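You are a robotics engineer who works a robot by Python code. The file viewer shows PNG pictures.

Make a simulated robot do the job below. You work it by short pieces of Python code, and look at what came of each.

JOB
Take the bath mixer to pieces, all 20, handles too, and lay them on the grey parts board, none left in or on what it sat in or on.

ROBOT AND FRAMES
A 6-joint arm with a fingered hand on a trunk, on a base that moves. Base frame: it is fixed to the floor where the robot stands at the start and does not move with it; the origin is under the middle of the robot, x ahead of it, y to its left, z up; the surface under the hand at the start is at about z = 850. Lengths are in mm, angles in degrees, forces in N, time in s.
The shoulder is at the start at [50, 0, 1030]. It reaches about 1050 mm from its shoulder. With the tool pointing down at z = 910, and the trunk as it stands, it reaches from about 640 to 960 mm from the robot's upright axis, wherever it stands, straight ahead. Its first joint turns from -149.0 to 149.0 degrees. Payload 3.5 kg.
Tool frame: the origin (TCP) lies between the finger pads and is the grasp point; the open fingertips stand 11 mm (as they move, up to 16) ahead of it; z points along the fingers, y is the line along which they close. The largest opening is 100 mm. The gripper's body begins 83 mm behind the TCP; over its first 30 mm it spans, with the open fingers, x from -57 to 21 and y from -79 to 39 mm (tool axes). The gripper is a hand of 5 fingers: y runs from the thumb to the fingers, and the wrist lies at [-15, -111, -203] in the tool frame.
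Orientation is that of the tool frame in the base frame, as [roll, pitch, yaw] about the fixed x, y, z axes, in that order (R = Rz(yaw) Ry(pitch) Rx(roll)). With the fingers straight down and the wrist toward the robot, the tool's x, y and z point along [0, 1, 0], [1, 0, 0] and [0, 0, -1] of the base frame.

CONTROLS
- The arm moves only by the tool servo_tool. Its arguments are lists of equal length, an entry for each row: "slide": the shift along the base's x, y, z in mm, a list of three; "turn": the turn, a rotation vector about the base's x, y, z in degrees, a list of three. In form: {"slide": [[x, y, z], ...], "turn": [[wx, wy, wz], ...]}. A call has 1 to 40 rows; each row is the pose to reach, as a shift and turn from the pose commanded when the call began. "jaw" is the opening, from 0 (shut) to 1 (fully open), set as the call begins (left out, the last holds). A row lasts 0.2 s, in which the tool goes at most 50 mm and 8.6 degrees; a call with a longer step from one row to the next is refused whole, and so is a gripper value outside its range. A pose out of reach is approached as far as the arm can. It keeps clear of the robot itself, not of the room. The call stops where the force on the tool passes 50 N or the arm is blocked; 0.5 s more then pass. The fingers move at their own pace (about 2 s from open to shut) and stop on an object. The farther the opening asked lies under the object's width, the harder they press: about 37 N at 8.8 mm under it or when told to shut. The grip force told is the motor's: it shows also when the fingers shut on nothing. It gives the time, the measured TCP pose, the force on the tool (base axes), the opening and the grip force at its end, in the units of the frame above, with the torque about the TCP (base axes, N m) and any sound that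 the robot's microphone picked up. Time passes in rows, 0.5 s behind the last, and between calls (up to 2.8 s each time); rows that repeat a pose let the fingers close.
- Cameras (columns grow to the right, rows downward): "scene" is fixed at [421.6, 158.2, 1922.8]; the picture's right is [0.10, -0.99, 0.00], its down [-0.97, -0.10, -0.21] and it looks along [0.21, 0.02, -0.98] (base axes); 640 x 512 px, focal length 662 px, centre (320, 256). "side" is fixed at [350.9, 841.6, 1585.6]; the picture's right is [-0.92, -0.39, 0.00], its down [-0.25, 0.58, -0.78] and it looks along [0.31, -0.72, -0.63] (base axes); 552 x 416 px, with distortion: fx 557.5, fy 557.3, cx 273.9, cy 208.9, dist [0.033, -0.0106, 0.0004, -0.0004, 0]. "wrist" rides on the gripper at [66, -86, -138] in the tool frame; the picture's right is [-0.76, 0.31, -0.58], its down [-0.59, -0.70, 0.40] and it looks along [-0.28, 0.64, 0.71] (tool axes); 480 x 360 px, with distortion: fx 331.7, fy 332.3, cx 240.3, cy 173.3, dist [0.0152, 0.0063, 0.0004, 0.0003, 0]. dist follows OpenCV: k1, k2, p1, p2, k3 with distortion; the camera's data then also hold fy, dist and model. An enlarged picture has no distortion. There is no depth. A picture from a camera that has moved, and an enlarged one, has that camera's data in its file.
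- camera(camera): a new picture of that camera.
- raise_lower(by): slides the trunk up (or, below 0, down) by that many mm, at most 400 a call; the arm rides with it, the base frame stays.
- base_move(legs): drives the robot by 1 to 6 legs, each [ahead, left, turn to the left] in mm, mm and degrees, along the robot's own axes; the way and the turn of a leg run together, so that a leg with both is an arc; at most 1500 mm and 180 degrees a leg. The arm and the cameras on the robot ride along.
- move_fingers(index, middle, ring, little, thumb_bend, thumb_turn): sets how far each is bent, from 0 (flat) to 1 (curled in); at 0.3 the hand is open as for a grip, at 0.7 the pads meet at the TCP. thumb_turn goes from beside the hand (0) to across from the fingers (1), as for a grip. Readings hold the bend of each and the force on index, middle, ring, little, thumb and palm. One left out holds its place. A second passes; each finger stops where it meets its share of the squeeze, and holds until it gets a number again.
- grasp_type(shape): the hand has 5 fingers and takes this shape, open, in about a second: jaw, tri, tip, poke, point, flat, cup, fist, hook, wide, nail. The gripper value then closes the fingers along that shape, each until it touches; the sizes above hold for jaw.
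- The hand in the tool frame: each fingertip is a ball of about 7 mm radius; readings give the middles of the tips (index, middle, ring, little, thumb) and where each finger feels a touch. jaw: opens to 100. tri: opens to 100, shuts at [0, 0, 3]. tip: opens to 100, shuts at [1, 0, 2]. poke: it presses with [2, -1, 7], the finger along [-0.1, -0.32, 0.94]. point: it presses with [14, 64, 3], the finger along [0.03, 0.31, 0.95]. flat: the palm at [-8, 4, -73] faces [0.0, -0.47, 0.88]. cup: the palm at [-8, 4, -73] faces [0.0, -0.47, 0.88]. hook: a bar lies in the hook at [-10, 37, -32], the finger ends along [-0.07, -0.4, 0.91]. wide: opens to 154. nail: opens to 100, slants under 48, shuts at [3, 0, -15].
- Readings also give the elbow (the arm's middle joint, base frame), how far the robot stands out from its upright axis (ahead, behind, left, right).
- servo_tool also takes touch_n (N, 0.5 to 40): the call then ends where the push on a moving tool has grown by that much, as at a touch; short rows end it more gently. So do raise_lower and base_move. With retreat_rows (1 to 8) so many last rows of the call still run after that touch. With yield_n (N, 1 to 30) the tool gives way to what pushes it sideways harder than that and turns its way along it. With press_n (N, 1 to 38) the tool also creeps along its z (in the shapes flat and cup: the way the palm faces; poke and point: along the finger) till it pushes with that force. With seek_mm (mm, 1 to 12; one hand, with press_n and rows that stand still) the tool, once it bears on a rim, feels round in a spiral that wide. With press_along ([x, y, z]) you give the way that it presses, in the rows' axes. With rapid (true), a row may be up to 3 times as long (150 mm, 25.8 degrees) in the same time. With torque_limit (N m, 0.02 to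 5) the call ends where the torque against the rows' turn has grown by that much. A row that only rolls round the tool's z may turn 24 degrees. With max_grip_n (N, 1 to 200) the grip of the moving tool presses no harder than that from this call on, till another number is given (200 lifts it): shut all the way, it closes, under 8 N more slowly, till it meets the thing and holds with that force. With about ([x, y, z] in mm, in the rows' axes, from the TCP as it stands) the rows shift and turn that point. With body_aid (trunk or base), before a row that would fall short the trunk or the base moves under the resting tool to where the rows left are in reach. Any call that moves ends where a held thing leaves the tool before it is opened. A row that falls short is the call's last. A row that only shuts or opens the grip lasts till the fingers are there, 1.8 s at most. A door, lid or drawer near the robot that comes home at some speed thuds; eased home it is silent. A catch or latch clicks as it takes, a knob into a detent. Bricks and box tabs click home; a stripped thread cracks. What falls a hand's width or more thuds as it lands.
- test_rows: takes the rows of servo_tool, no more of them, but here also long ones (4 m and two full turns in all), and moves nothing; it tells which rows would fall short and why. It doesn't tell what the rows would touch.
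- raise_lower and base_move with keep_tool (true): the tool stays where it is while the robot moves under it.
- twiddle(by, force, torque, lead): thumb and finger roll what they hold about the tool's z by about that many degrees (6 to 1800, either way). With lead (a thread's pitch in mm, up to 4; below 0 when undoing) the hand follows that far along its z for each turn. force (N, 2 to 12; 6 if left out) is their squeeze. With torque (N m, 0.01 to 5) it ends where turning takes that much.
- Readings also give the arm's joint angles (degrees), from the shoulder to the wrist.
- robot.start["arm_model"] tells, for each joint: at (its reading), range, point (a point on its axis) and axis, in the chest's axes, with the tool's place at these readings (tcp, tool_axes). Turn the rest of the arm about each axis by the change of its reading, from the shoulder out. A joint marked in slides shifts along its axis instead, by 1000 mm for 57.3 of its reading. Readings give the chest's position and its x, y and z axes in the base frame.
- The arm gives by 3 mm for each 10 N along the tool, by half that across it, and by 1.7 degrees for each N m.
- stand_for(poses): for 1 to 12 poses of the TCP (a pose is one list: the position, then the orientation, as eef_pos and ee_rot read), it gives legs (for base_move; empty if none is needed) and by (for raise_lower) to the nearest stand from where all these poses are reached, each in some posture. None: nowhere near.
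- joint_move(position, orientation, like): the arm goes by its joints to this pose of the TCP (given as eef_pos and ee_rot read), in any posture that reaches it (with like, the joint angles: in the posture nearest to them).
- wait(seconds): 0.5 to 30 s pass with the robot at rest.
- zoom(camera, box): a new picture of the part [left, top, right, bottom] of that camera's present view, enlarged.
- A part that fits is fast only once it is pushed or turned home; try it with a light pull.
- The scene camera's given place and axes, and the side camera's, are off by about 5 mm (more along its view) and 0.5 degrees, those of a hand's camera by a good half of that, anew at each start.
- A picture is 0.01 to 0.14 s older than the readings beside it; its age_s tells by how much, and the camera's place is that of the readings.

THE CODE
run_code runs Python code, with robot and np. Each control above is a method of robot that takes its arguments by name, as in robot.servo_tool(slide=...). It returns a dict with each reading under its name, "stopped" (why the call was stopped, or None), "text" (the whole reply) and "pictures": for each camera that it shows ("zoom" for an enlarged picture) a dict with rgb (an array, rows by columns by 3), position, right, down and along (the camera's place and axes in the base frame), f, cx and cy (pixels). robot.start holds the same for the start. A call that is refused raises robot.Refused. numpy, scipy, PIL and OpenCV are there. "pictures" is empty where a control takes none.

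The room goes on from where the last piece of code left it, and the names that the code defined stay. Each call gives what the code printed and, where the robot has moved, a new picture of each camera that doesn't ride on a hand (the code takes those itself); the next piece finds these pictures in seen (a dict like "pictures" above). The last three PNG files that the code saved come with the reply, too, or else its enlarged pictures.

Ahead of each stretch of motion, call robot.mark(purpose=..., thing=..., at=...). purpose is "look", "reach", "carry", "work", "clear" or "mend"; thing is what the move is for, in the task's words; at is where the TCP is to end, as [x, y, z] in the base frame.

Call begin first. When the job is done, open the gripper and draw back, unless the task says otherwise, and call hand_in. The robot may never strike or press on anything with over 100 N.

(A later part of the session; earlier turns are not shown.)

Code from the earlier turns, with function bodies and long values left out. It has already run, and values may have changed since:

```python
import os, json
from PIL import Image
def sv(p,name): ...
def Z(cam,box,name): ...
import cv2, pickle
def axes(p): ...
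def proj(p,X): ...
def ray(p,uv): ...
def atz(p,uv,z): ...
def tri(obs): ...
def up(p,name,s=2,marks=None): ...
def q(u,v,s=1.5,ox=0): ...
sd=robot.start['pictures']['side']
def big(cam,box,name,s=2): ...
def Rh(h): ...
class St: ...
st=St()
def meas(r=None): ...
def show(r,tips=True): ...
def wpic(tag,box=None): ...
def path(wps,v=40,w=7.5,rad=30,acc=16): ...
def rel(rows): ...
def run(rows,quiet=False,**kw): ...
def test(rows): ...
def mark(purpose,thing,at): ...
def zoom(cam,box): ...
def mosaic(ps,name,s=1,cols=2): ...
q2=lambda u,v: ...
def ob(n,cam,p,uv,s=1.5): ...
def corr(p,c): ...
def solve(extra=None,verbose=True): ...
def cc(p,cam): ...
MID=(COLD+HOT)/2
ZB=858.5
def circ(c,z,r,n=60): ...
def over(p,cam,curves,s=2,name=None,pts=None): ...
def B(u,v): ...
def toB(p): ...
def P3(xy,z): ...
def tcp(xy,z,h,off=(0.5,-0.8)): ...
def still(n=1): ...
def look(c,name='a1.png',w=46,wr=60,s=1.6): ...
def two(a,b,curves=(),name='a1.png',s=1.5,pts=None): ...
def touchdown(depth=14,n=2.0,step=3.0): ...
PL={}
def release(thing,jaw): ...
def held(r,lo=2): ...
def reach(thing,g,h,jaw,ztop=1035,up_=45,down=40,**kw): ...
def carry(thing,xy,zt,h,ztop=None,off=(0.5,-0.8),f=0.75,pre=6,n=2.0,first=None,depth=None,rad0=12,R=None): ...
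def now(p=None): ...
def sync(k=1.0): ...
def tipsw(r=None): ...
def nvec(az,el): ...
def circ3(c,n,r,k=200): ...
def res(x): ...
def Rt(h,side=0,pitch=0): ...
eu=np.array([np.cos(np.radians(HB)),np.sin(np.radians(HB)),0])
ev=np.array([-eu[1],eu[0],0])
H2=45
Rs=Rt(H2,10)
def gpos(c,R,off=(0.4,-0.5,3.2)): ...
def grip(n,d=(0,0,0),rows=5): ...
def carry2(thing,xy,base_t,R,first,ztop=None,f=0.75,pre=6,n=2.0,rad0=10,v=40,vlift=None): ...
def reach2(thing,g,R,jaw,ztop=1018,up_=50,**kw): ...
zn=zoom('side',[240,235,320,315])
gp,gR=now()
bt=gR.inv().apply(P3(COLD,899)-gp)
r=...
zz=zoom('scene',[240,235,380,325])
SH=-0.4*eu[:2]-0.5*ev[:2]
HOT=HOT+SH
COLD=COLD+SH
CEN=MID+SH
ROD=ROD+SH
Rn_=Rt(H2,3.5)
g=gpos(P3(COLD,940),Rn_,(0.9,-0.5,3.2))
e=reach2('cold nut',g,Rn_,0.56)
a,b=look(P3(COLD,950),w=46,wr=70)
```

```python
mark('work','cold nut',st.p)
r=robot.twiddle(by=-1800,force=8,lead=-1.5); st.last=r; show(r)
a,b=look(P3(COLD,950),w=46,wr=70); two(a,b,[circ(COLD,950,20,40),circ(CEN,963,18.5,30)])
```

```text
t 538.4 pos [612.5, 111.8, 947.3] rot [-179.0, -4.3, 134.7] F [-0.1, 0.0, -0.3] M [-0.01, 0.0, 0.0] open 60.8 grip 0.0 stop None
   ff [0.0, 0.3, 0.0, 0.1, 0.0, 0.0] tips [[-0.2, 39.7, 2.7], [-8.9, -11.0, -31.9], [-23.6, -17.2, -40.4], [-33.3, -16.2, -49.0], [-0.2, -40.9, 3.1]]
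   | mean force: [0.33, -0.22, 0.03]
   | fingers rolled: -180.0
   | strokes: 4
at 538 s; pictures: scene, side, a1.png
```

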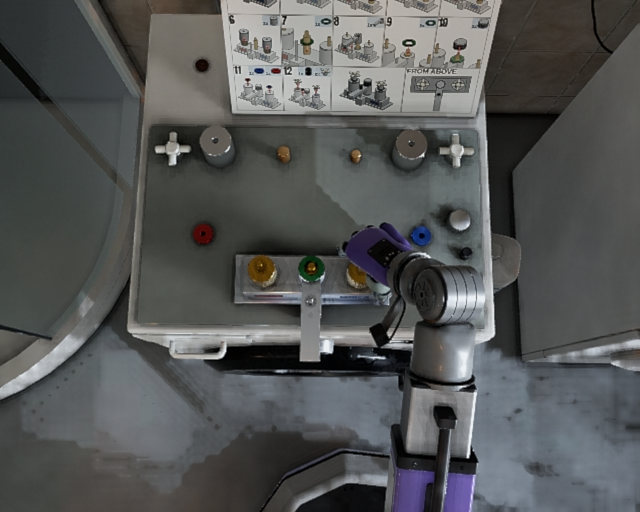

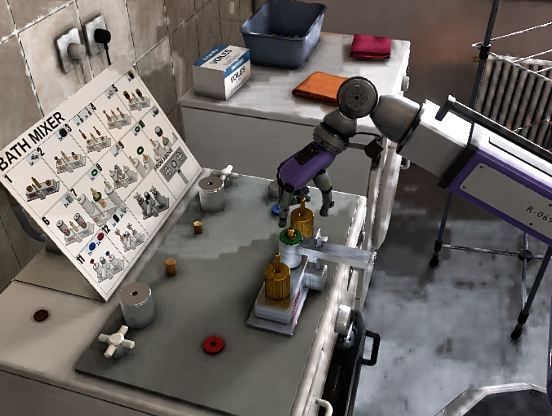

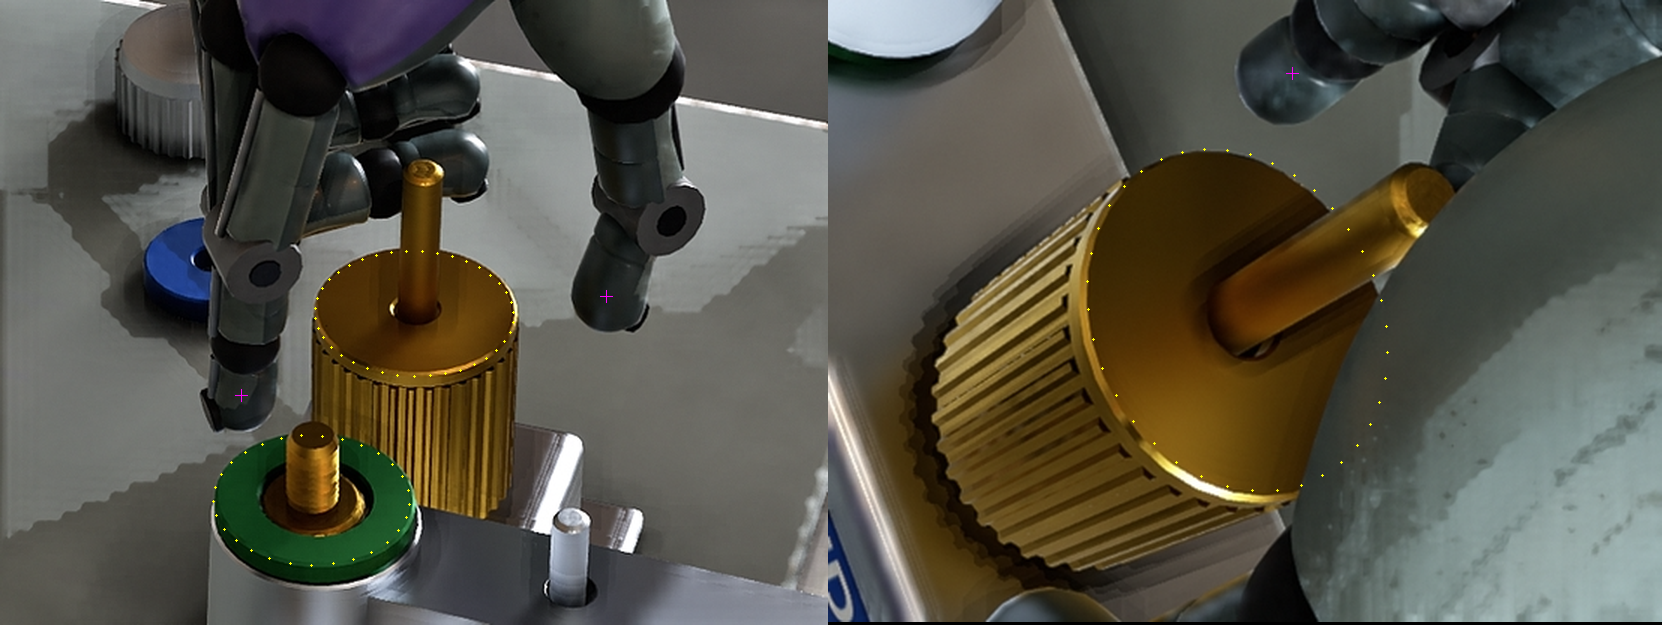

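```python
import glob
fs=sorted(glob.glob('*zoom*.png'),key=os.path.getmtime); print(fs[-8:]); print(os.listdir('.')[-10:])
ims=[np.array(Image.open(f).convert('RGB')) for f in fs[-4:]]; print([i.shape for i in ims])
A0,A1=ims[0],ims[2]
cr=lambda im:Image.fromarray(im[150:360,190:370]).resize((720,840),Image.LANCZOS)
M=Image.new('RGB',(1440,840)); M.paste(cr(A0),(0,0)); M.paste(cr(A1),(720,0)); M.save('a1.png')
print(r['text'])
```

```text
[]
['a1.png', 'now.json', '.link', 'a3.png', 'a2.png', '.new', '.mark', '.shown', 'printed.txt', 'pics']
[]
Traceback (most recent call last):
  File "code54", line 5, in <module>
    A0,A1=ims[0],ims[2]
          ~~~^^^
IndexError: list index out of range
at 538 s; pictures: none, as the robot has not moved
```

```python
fs=sorted(glob.glob('pics/*zoom*.png'),key=os.path.getmtime); print(fs[-6:])
ims=[np.array(Image.open(f).convert('RGB')) for f in fs[-4:]]; print([i.shape for i in ims])
A0,A1=ims[0],ims[2]
cr=lambda im:Image.fromarray(im[150:360,190:370]).resize((720,840),Image.LANCZOS)
M=Image.new('RGB',(1440,840)); M.paste(cr(A0),(0,0)); M.paste(cr(A1),(720,0)); M.save('a1.png')
print(r['text'])
```

```text
['pics/015_zoom.png', 'pics/178_zoom.png', 'pics/231_zoom.png', 'pics/086_zoom.png', 'pics/149_zoom.png', 'pics/123_zoom.png']
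[(358, 480, 3), (417, 552, 3), (358, 480, 3), (358, 480, 3)]
clock: 538.4
eef_pos: [612.5, 111.8, 947.3]
ee_rot: [-179.0, -4.3, 134.7]
contact_force: [-0.1, 0.0, -0.3]
mean force: [0.33, -0.22, 0.03]
moment: [-0.01, 0.0, 0.0]
opening: 60.8
gripper_force: 0.0
shape: tip
bend: [0.44, 0.91, 0.94, 0.96, 0.42, 1.0]
finger forces: [0.0, 0.3, 0.0, 0.1, 0.0, 0.0]
fingertips: [[-0.2, 39.7, 2.7], [-8.9, -11.0, -31.9], [-23.6, -17.2, -40.4], [-33.3, -16.2, -49.0], [-0.2, -40.9, 3.1]]
joint angles: [-1.7, 111.6, 0.0, 3.7, 26.6, -86.2, -37.4]
elbow: [464.5, 7.8, 1112.2]
trunk travel left (down, up): [-445.0, 265.0]
robot x, y, heading: [-1.2, 0.5, 0.2]
stands out: [678.0, 310.0, 310.0, 310.0]
chest position: [0.0, 0.3, 951.9]
chest axes: [[1.0, 0.0, -0.0007], [0.0, 1.0, -0.0007], [0.0007, 0.0007, 1.0]]
fingers rolled: -180.0
strokes: 4
at 538 s; pictures: a1.png
```

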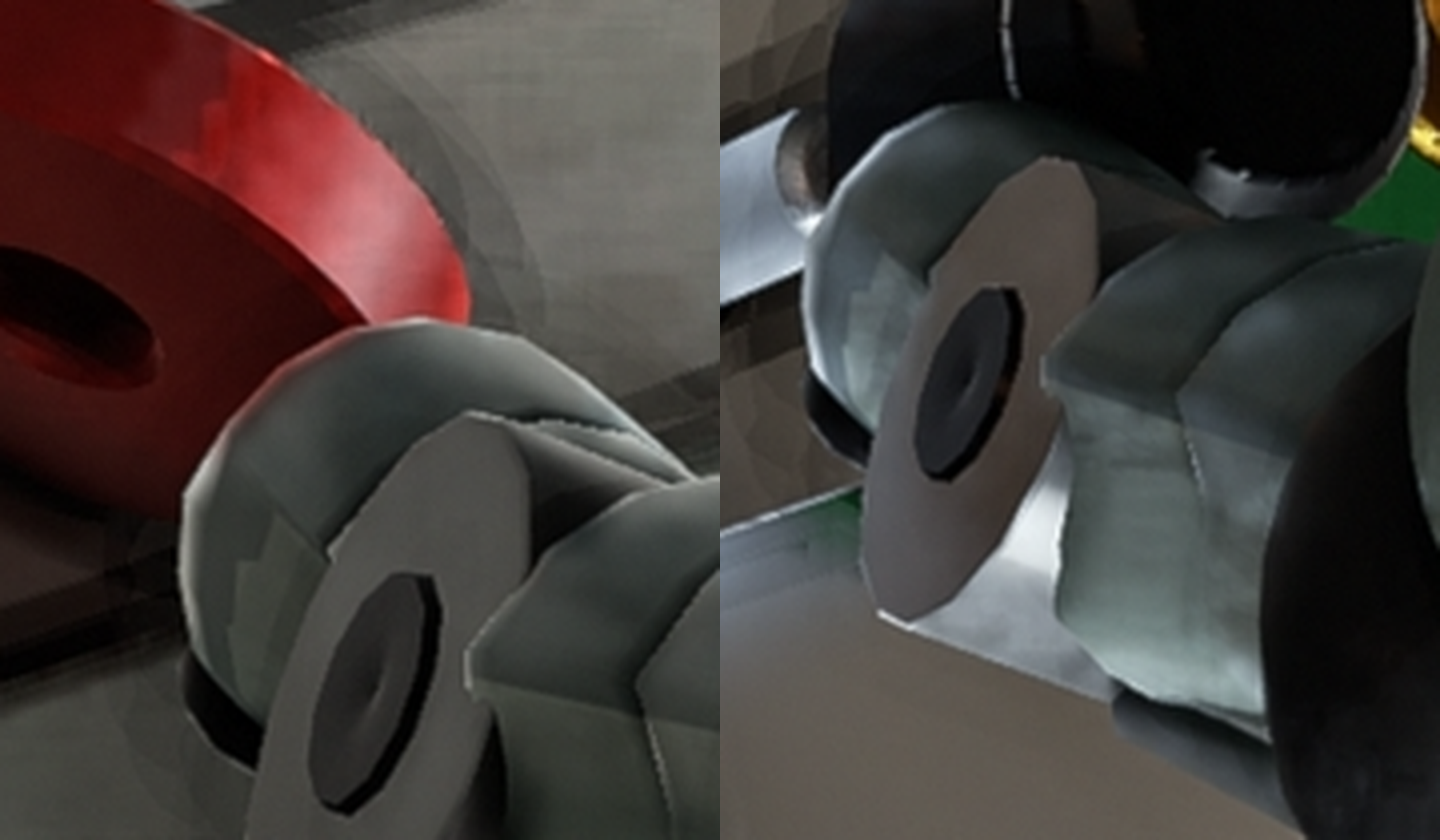

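```python
fs=sorted(glob.glob('pics/*zoom*.png')); print(fs[-6:])
ims=[np.array(Image.open(f).convert('RGB')) for f in fs[-4:]]; print([i.shape for i in ims])
A0,A1=ims[0],ims[2]
M=Image.new('RGB',(1440,840)); M.paste(cr(A0),(0,0)); M.paste(cr(A1),(720,0)); M.save('a1.png')
```

```text
['pics/297_zoom.png', 'pics/299_zoom.png', 'pics/304_zoom.png', 'pics/306_zoom.png', 'pics/310_zoom.png', 'pics/312_zoom.png']
[(417, 552, 3), (358, 480, 3), (417, 552, 3), (358, 480, 3)]
at 538 s; pictures: a1.png
```

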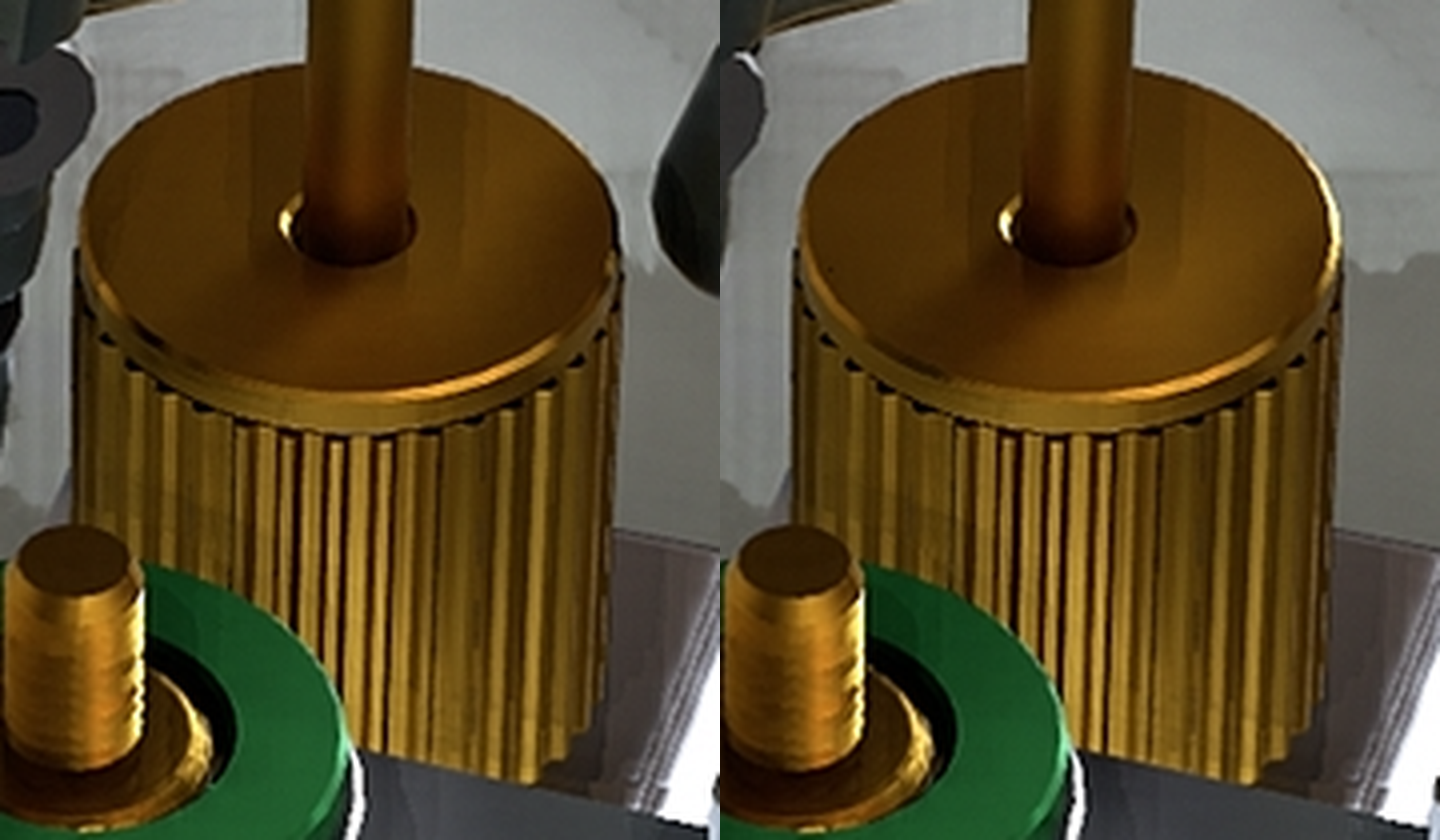

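```python
st.p,st.R=now()
LEAN=8
def npose(c,z,h,lean=None):
    R=Rt(h,LEAN if lean is None else lean); return gpos(P3(c,z),R,(0.8,-1.0,3.2)),R
for c in (COLD,HOT):
    hs=[45,30,15,0,-15,-30,-40,-50,-60,-30,0,30,50,55,60,65,70,75,80]
    t=robot.test_rows(**rel([npose(c,941,h) for h in hs]))['text']; print(t.split('\n')[0])
```

```text
would fall short: row 17, 18, 19 (row 17: the arm would meet the robot's body; short by 0.0 mm and 3.0 degrees; the last pose is in reach with the trunk moved by 250.0 mm; with body_aid the robot looks for a place from which the rows are in reach)
every row is in reach
at 538 s; pictures: scene, side
```

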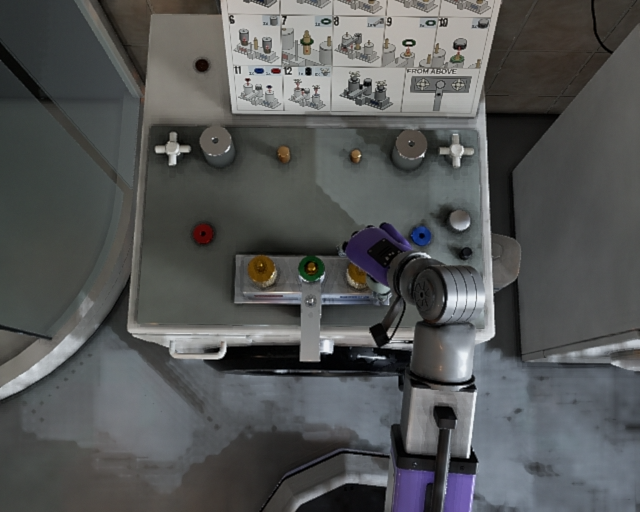

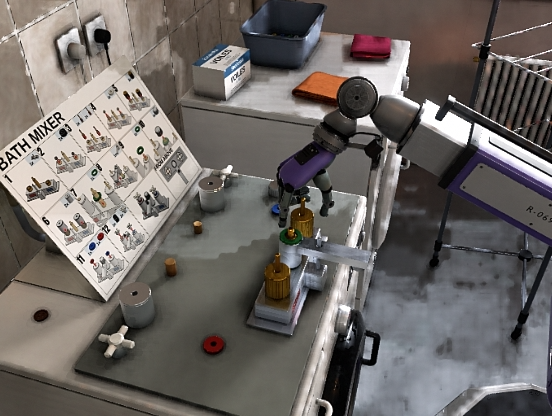

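```python
def sweep(c,z0,z1,h0,h1,w=8.3,acc=4.5,lean=None):
    L=abs(h1-h0); n=1
    while True:
        steps=np.array([min(w,acc*(i+.8),acc*(n-i-.2)) for i in range(n)])
        if steps.sum()>=L: break
        n+=1
    s=np.cumsum(steps)/steps.sum()
    return [npose(c,z0+(z1-z0)*t,h0+(h1-h0)*t,lean) for t in s]
HA,HZ=-50,62
rows=sweep(COLD,941,941,45,HA)
rows=[npose(COLD,942,44,6)]+rows
mark('reach','cold nut',rows[-1][0])
r=run(rows,jaw=0.55,quiet=True); e=(now()[0]+meas()[0])/2-rows[-1][0]; print('error',e,r['stopped'],r['finger forces'])
mark('work','cold nut',rows[-1][0])
r=grip(20)
rows=sweep(COLD,941,941.5,HA,HZ,w=7,acc=2)
r=run(rows,torque_limit=0.5)
a,b=look(P3(COLD,950),w=46,wr=70); two(a,b,[circ(COLD,950,20,40),circ(CEN,963,18.5,30)])
```

```text
error [-0.54 -0.39 -0.55] None [0.0, 0.1, 0.0, 0.1, 0.1, 0.1]
t 544.3 pos [614.7, 107.9, 944.2] rot [180.0, -8.1, 39.9] F [-1.4, -1.3, -0.3] M [-0.05, 0.0, -0.03] open 30.3 grip 19.6 stop None
   ff [18.3, 0.0, 0.0, 0.0, 18.5, 0.1] tips [[1.8, 20.8, 3.9], [-7.9, -16.1, -44.9], [-22.7, -20.0, -51.7], [-31.5, -17.2, -60.2], [-0.5, -26.0, 2.7]]
   | mean force: [0.08, -0.42, -0.05]
   | touch: [[0.8, 18.7, 3.7], -, -, -, [1.2, -21.3, 3.0]]
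   | joints allow a turn about the tool's z of: [40.0, -30.0]
t 549.2 pos [614.2, 116.0, 944.4] rot [179.5, -7.8, 151.7] F [-12.2, 8.0, 0.2] M [0.04, 0.06, -0.08] open 28.1 grip 19.9 stop None
   ff [20.9, 0.2, 0.0, 0.0, 20.7, 0.1] tips [[2.1, 20.5, 4.1], [-8.4, -15.1, -49.2], [-21.9, -19.4, -56.0], [-32.0, -16.1, -62.8], [2.6, -25.7, 2.3]]
   | touch: [[1.4, 16.2, 3.8], -, -, -, [1.9, -20.9, 2.3]]
   | joints allow a turn about the tool's z of: [140.0, 0.0]
at 549 s; pictures: scene, side, a1.png
```

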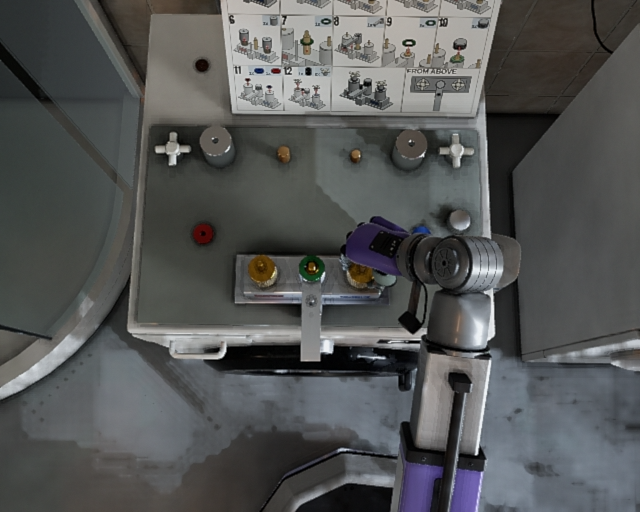

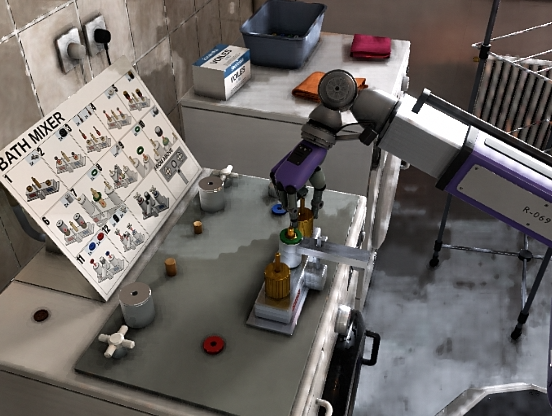

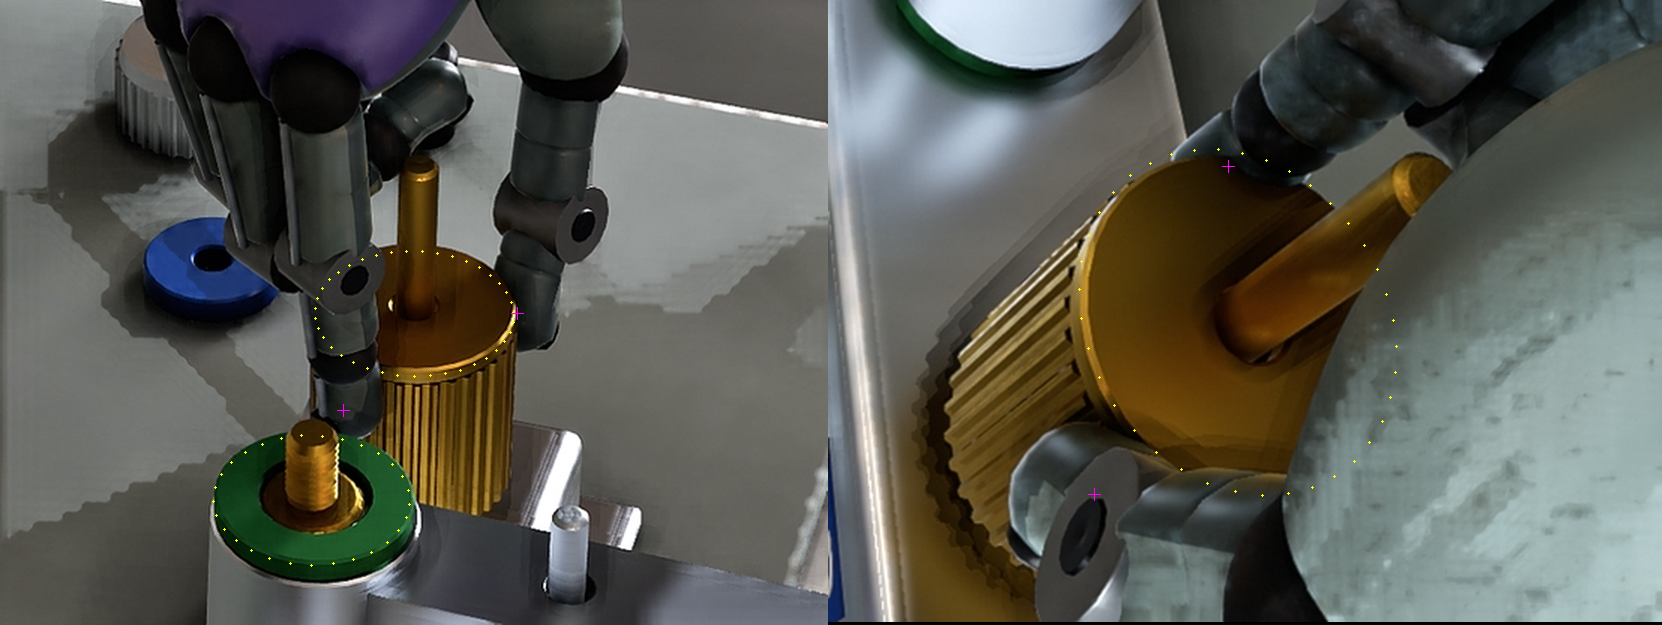

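```python
def stroke(c,z,thing,n=11,rise=0.5,back=True,**kw):
    if back:
        rows=sweep(c,z,z,HZ,HA); mark('work',thing,rows[-1][0])
        r=run(still(1)+rows,jaw=0.51,quiet=True)
        e=np.array(r['eef_pos'])-rows[-1][0]
        if r['stopped'] or max(r['finger forces'])>0.6: show(r); return r
    else: e=np.zeros(3)
    rows=sweep(c,z,z+rise,HA,HZ); mark('work',thing,rows[-1][0])
    r=run(still(3)+rows,jaw=0.0,max_grip_n=n,quiet=True,**kw)
    print('e0',e,'e1',np.array(r['eef_pos'])-rows[-1][0],'F',r['contact_force'],'M',r['moment'],'ff',r['finger forces'],'tips',r['fingertips'][0],r['fingertips'][4],r['stopped'],[l for l in r['text'].split('\n') if 'heard' in l])
    return r
zc_=941.5; NS=1
for i in range(2):
    r=stroke(COLD,zc_,'cold nut'); zc_+=0.5; NS+=1
    if r['stopped']: break
a,b=look(P3(COLD,950),w=46,wr=70); two(a,b,[circ(COLD,950,20,40),circ(CEN,963,18.5,30)])
```

```text
e0 [0.61 0.7  1.14] e1 [-0.66  0.04  1.24] F [-2.6, -3.7, 0.9] M [-0.05, 0.06, -0.01] ff [9.1, 0.1, 0.0, 0.1, 13.7, 0.0] tips [0.7, 24.2, 3.4] [-0.6, -24.8, 3.6] None []
e0 [-0.49  0.4   1.24] e1 [-0.26 -0.06  0.84] F [0.3, -0.7, 1.0] M [0.0, 0.04, -0.03] ff [9.0, 0.0, 0.0, 0.0, 10.0, 0.1] tips [0.0, 23.1, 3.5] [0.2, -25.7, 2.7] None []
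at 571 s; pictures: scene, side, a1.png
```

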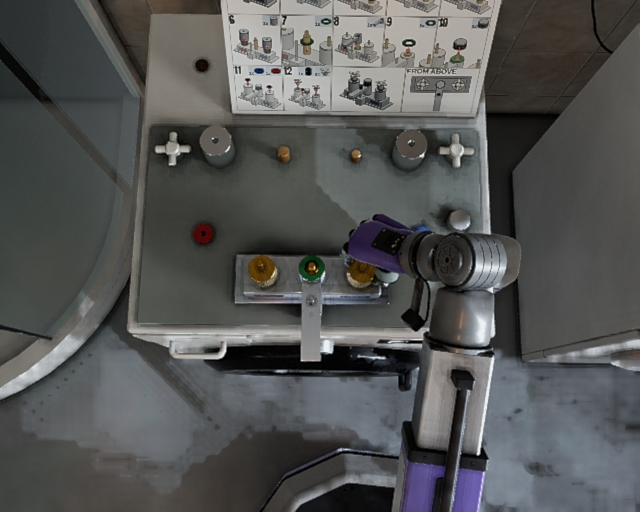

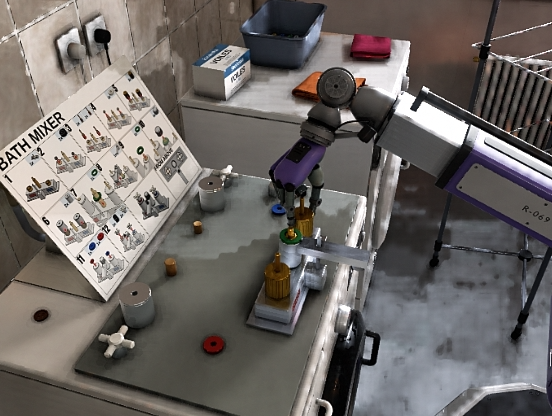

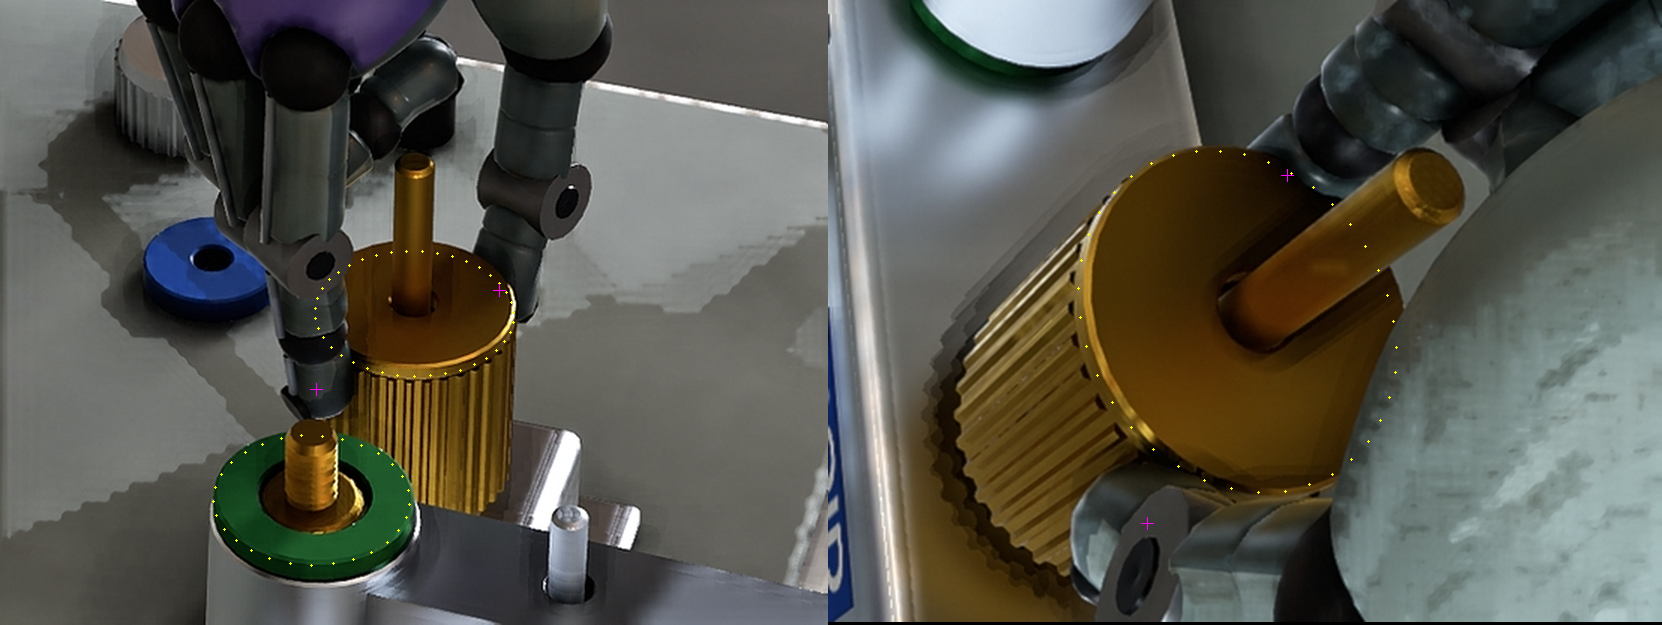

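```python
def undo(c,thing,nmax,extra=2.5):
    global zc_,NS
    for i in range(nmax):
        r=stroke(c,zc_,thing,rise=0.47+extra); zc_+=0.47; NS+=1
        if r['stopped'] or r['contact_force'][2]>-2.5: break
    return r
zc_-=1.0
r=undo(COLD,'cold nut',4); print(NS,zc_)
a,b=look(P3(COLD,950),w=46,wr=70); two(a,b,[circ(COLD,950,20,40),circ(CEN,963,18.5,30)])
```

```text
e0 [0.61 1.5  0.94] e1 [ 0.44  0.64 -1.23] F [-2.1, -1.9, -3.8] M [-0.01, 0.0, -0.06] ff [7.9, 0.0, 0.0, 0.0, 10.6, 0.0] tips [0.4, 24.0, 2.9] [0.3, -26.8, 3.6] None []
e0 [-0.79  1.2  -0.53] e1 [ 0.54 -1.46 -0.9 ] F [-4.7, -3.9, -3.0] M [-0.05, 0.0, -0.04] ff [8.0, 0.0, 0.0, 0.0, 13.7, 0.0] tips [0.9, 25.6, 4.0] [-0.4, -23.2, 4.0] None []
e0 [0.91 0.6  1.  ] e1 [ 0.34 -1.26 -1.07] F [-2.1, -4.8, -2.5] M [-0.07, 0.04, 0.0] ff [8.0, 0.0, 0.0, 0.0, 12.6, 0.0] tips [-1.1, 24.2, 3.9] [-0.1, -24.0, 4.1] None []
e0 [ 0.91 -0.3   1.33] e1 [-0.56 -0.46 -0.24] F [-1.1, -2.1, -2.3] M [0.01, -0.03, -0.1] ff [9.4, 0.0, 0.0, 0.0, 11.7, 0.0] tips [0.3, 21.9, 3.4] [-0.4, -25.0, 2.2] None []
7 943.3800000000001
at 615 s; pictures: scene, side, a1.png
```

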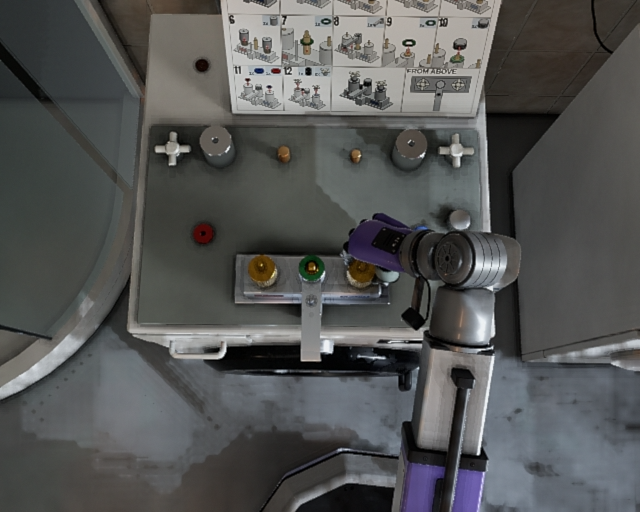

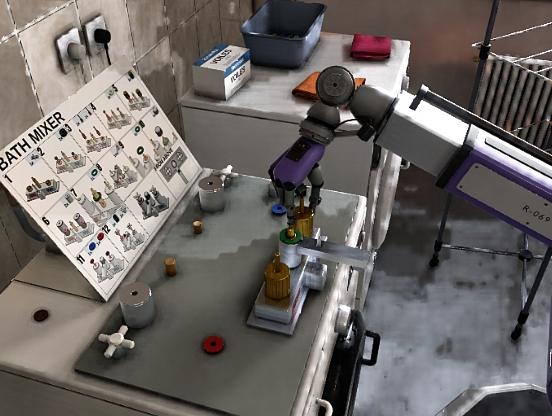

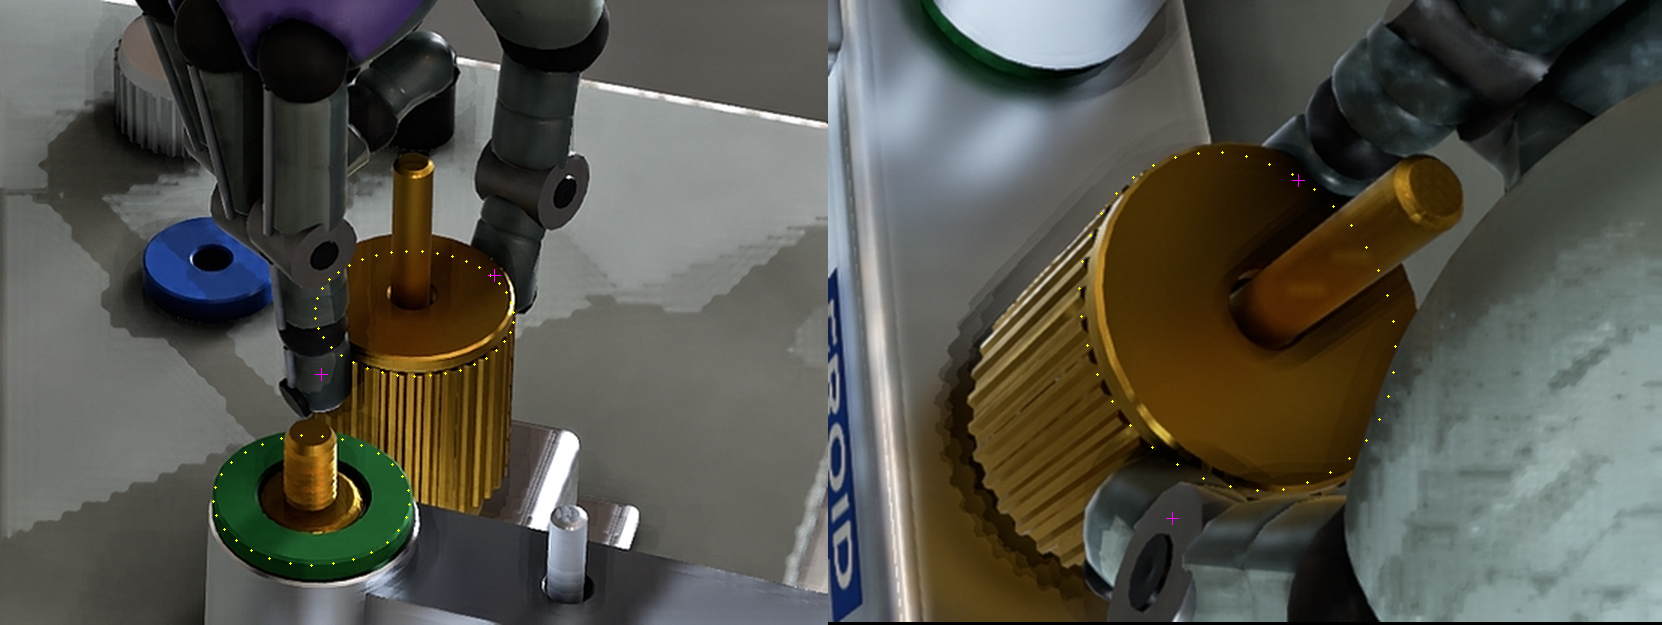

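```python
def nut_top(c,dx=7):
    """height of the nut's top from its far rim in the side camera"""
    u,v=proj(cc(sd,'sd'),P3(c,953)); p=zoom('side',[u-24,v-22,u+24,v+14]); P=cc(p,'sd')
    d=np.array(P['position'][:2])-c; d/=np.linalg.norm(d); t=np.array([-d[1],d[0]])*np.sign(np.dot([-d[1],d[0]],P['right'][:2]))
    xy=c+t*dx-d*np.sqrt(20**2-dx**2); zs=np.arange(975,940,-.1)
    uv=proj(P,np.c_[np.tile(xy,(len(zs),1)),zs]); im=cv2.GaussianBlur(p['rgb'],(3,3),0).astype(float)
    px=np.array([im[int(round(np.clip(b,0,im.shape[0]-1))),int(round(a))] for a,b in uv]); br=(px[:,0]-px[:,2])/(px.sum(1)+20)>0.22
    k=next((i for i in range(len(zs)-20) if br[i:i+20].all()),None)
    return None if k is None else zs[k]
def undo(c,thing,nmax,extra=2.5,dx=7):
    global zc_,NS,top
    for i in range(nmax):
        r=stroke(c,zc_,thing,rise=0.47+extra); zc_+=0.47; NS+=1
        t=nut_top(c,dx); print('   stroke',NS,'top',t)
        if r['stopped'] or t is None or t-top>1.4 or t-top<0.05: top=t; break
        top=t
    return r
top=nut_top(COLD); print(top)
r=undo(COLD,'cold nut',8); print(NS,zc_)
a,b=look(P3(COLD,950),w=46,wr=70); two(a,b,[circ(COLD,950,20,40),circ(CEN,963,18.5,30)])
```

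```text
954.1999999999953
e0 [0.41 0.8  1.36] e1 [ 0.04  1.24 -0.41] F [2.0, 2.7, -3.7] M [0.01, 0.01, -0.02] ff [11.0, 0.0, 0.0, 0.0, 8.4, 0.1] tips [0.2, 21.6, 4.2] [1.5, -26.2, 1.5] None []
   stroke 8 top 954.7999999999954
e0 [0.61 1.1  1.09] e1 [ 1.04  0.54 -1.38] F [3.4, 1.6, -2.1] M [-0.01, -0.02, -0.06] ff [12.8, 0.1, 0.0, 0.1, 9.3, 0.1] tips [0.3, 22.6, 4.6] [0.3, -26.4, 3.1] None []
   stroke 9 top 954.9999999999955
e0 [-0.19  1.1  -0.28] e1 [-1.86 -1.46 -0.35] F [-3.9, -4.1, -3.6] M [-0.07, 0.04, -0.02] ff [9.3, 0.1, 0.1, 0.1, 14.0, 0.1] tips [-0.2, 24.7, 3.7] [-0.2, -23.5, 4.3] None []
   stroke 10 top 955.6999999999956
e0 [0.01 0.2  1.75] e1 [-0.06  0.94  0.28] F [1.2, 2.4, -2.5] M [-0.01, -0.02, -0.03] ff [11.5, 0.0, 0.1, 0.0, 9.6, 0.1] tips [-0.5, 21.8, 4.3] [-1.6, -26.8, 2.5] None []
   stroke 11 top 956.0999999999957
e0 [0.21 0.4  1.18] e1 [-0.06  1.54 -1.39] F [0.7, 3.3, -2.7] M [0.0, 0.03, -0.05] ff [12.2, 0.1, 0.1, 0.0, 8.4, 0.1] tips [0.0, 21.5, 4.5] [0.2, -26.6, 2.9] None []
   stroke 12 top 956.4999999999958
e0 [0.81 0.2  1.11] e1 [-0.46 -1.26 -1.36] F [-5.1, -4.7, -1.7] M [-0.01, 0.01, -0.05] ff [8.6, 0.0, 0.0, 0.0, 14.7, 0.0] tips [-0.5, 24.7, 3.7] [-1.4, -24.3, 3.7] None []
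   stroke 13 top 957.0999999999959
e0 [0.21 0.6  1.84] e1 [ 0.74  0.44 -0.83] F [-0.2, 0.1, -1.8] M [0.01, 0.0, 0.01] ff [10.6, 0.0, 0.0, 0.0, 10.4, 0.0] tips [0.6, 22.9, 5.1] [0.3, -25.8, 3.1] None []
   stroke 14 top 959.0999999999964
14 946.6700000000003
at 701 s; pictures: scene, side, a1.png
```

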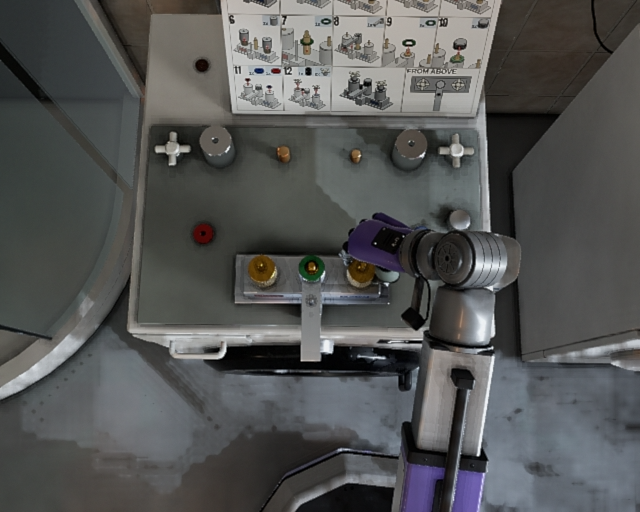

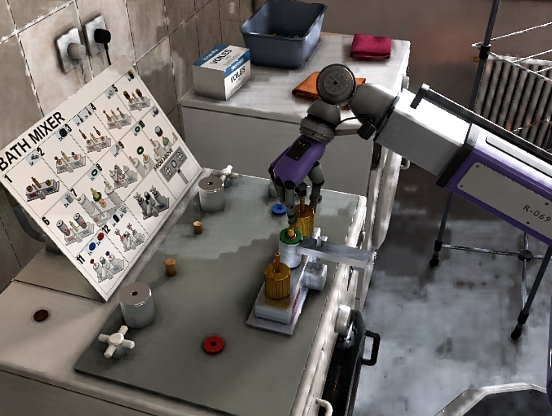

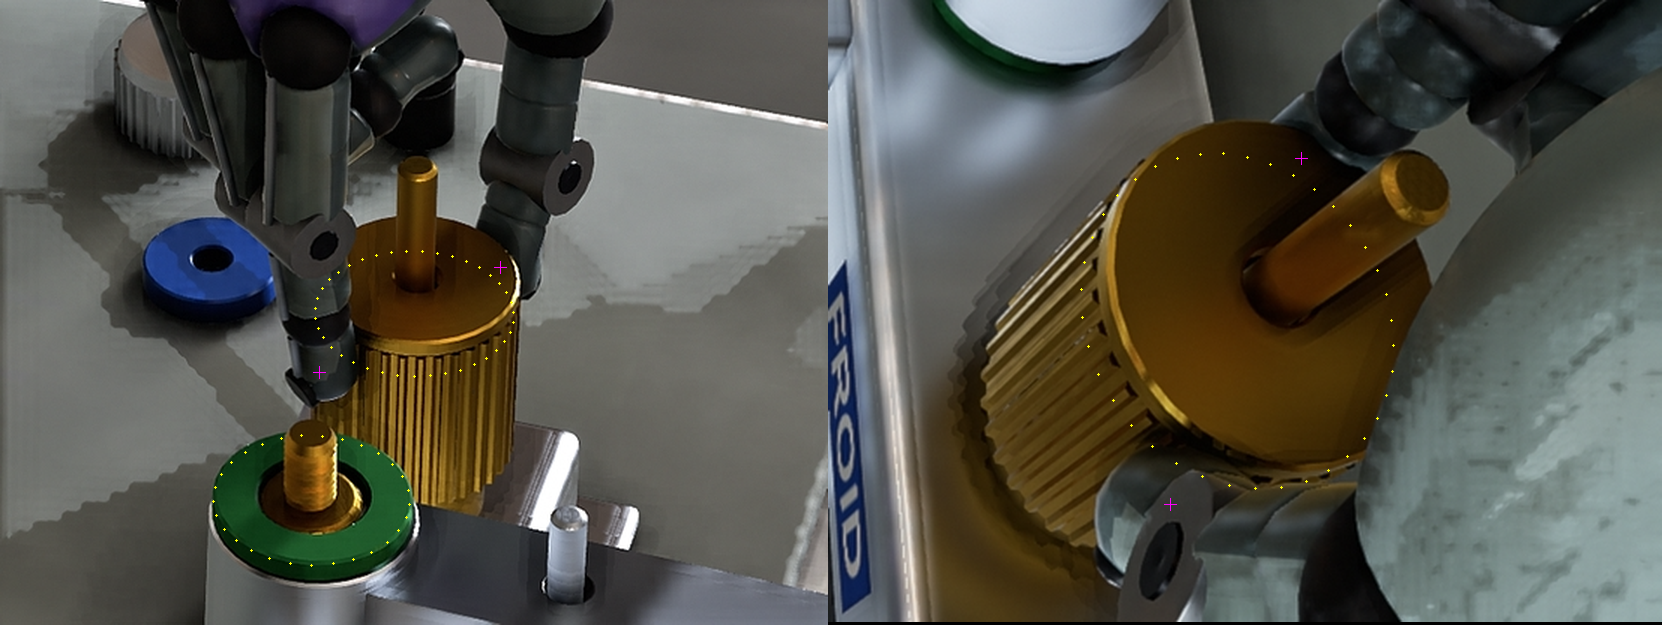

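```python
gp,gR=now(); bt=gR.inv().apply(P3(COLD,top-0.7-44)-gp); print(bt)
rows=sweep(COLD,zc_+2.5,zc_+2.5+30,HZ,48,w=3,acc=1.5)
mark('work','cold nut',rows[-1][0])
r=run(rows,touch_n=6)
a,b=look(P3(COLD,955),w=52,wr=70); two(a,b,[])
```

```text
[-3.8  -2.03 37.7 ]
t 702.8 pos [617.7, 111.0, 983.1] rot [-179.9, -7.8, 137.9] F [-0.3, -0.4, -1.3] M [0.0, 0.02, 0.01] open 35.0 grip 10.7 stop None
   ff [10.5, 0.0, 0.0, 0.0, 10.5, 0.0] tips [[0.6, 22.9, 5.1], [-7.1, -17.0, -49.1], [-23.9, -18.8, -53.9], [-32.3, -17.1, -62.7], [0.3, -25.8, 3.1]]
   | touch: [[1.3, 19.1, 2.7], -, -, -, [-1.3, -20.9, 3.1]]
   | joints allow a turn about the tool's z of: [120.0, -10.0]
at 703 s; pictures: scene, side, a1.png
```

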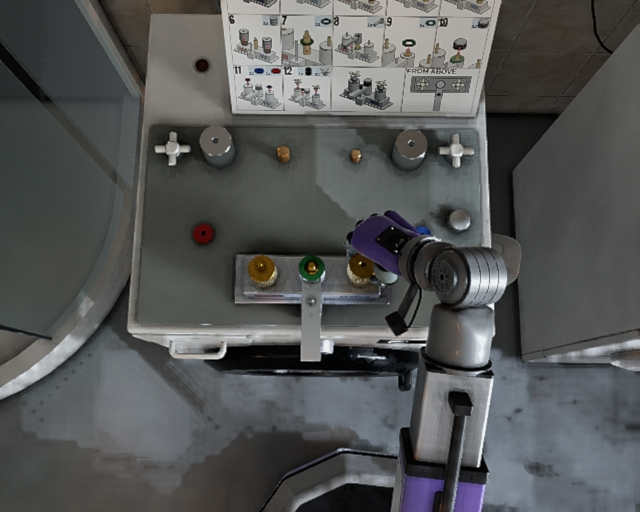

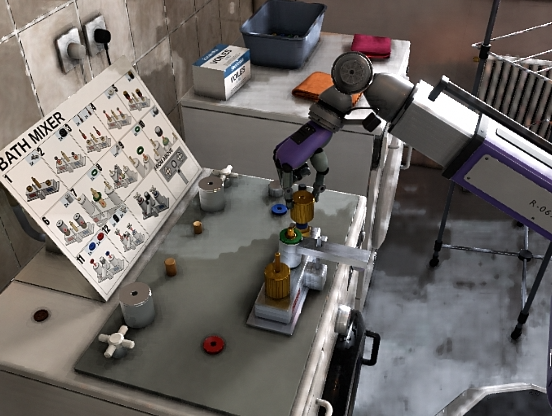

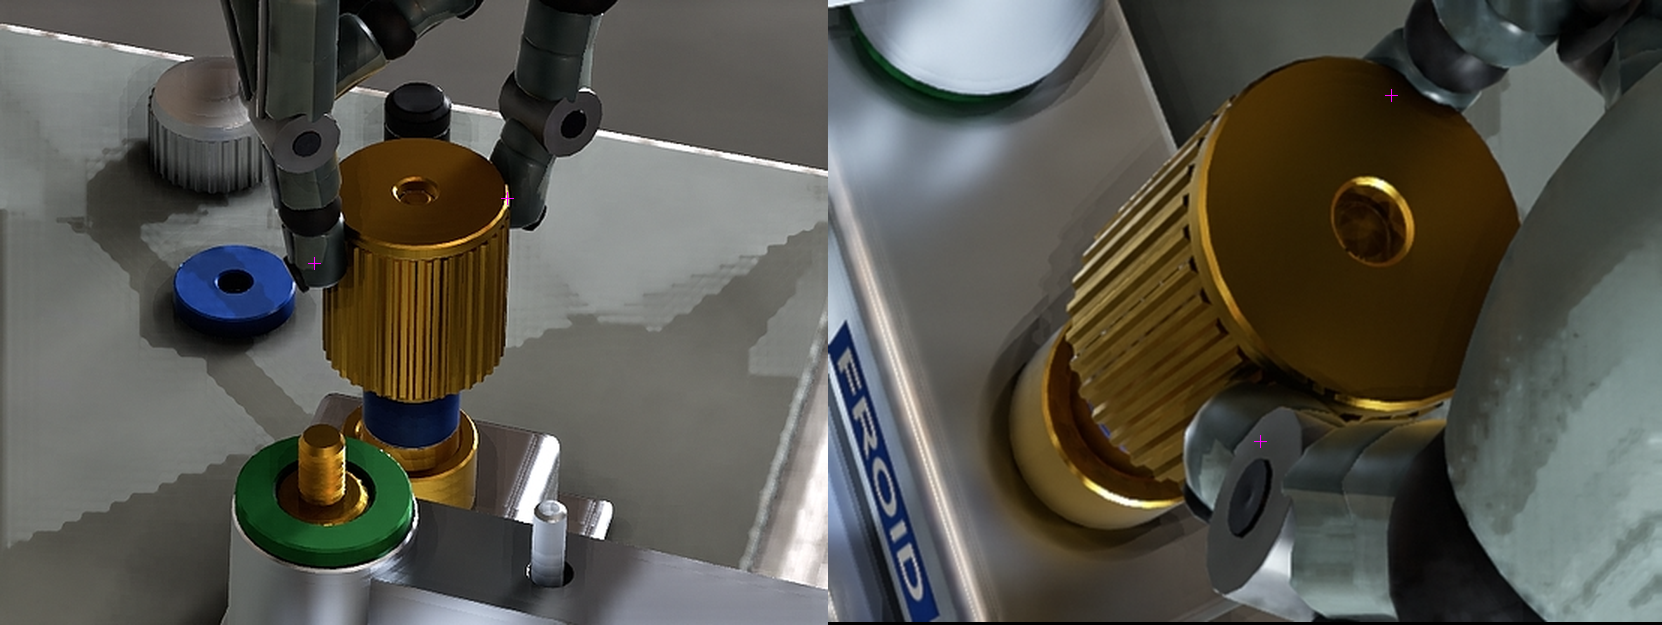

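```python
r=carry2('cold nut',B(140,-183),bt,Rt(48,LEAN),first=1042,ztop=1032,v=32)
a,b=look(P3(PL['cold nut'],880),w=50,wr=80); two(a,b,[circ(PL['cold nut'],ZB,20.5,40)])
zn=zoom('side',[270,190,340,260]); over(zn,'sd',[circ(COLD,947,9,30),circ(COLD,939,10.5,30),circ(COLD,919,14.5,30)],2,'a2.png')
zz=zoom('scene',[240,235,380,325]); over(zz,'sc',[circ(CEN,979,4,12),circ(CEN,963,18.5,30),circ(ROD,975,3,10),circ(COLD,919,14.5,30),circ(COLD,988,3,12),circ(HOT,950,20,30),circ(HOT,988,3,12)],2,'a3.png')
```

```text
t 708.1 pos [769.8, 19.6, 897.2] rot [-179.9, -7.9, 137.9] F [0.3, -0.2, -1.5] M [0.0, -0.03, 0.05] open 34.7 grip 11.5 stop stopped in row 5: the force on the tool changed by as much as was asked; the commanded pose now lies on the row's line, as far along as the tool got
   ff [10.4, 0.1, 0.0, 0.1, 10.0, 0.0] tips [[0.6, 22.9, 5.1], [-7.1, -17.0, -49.1], [-22.3, -19.0, -55.6], [-32.3, -17.1, -62.7], [1.2, -26.1, 2.5]]
   | touch: [[1.3, 17.6, 3.2], -, -, -, [0.6, -21.9, 3.3]]
   | joints allow a turn about the tool's z of: [140.0, -10.0]
   | stopped in row 5: the force on the tool changed by as much as was asked; the commanded pose now lies on the row's line, as far along as the tool got
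at 708 s; pictures: scene, side, a1.png, a2.png, a3.png
```

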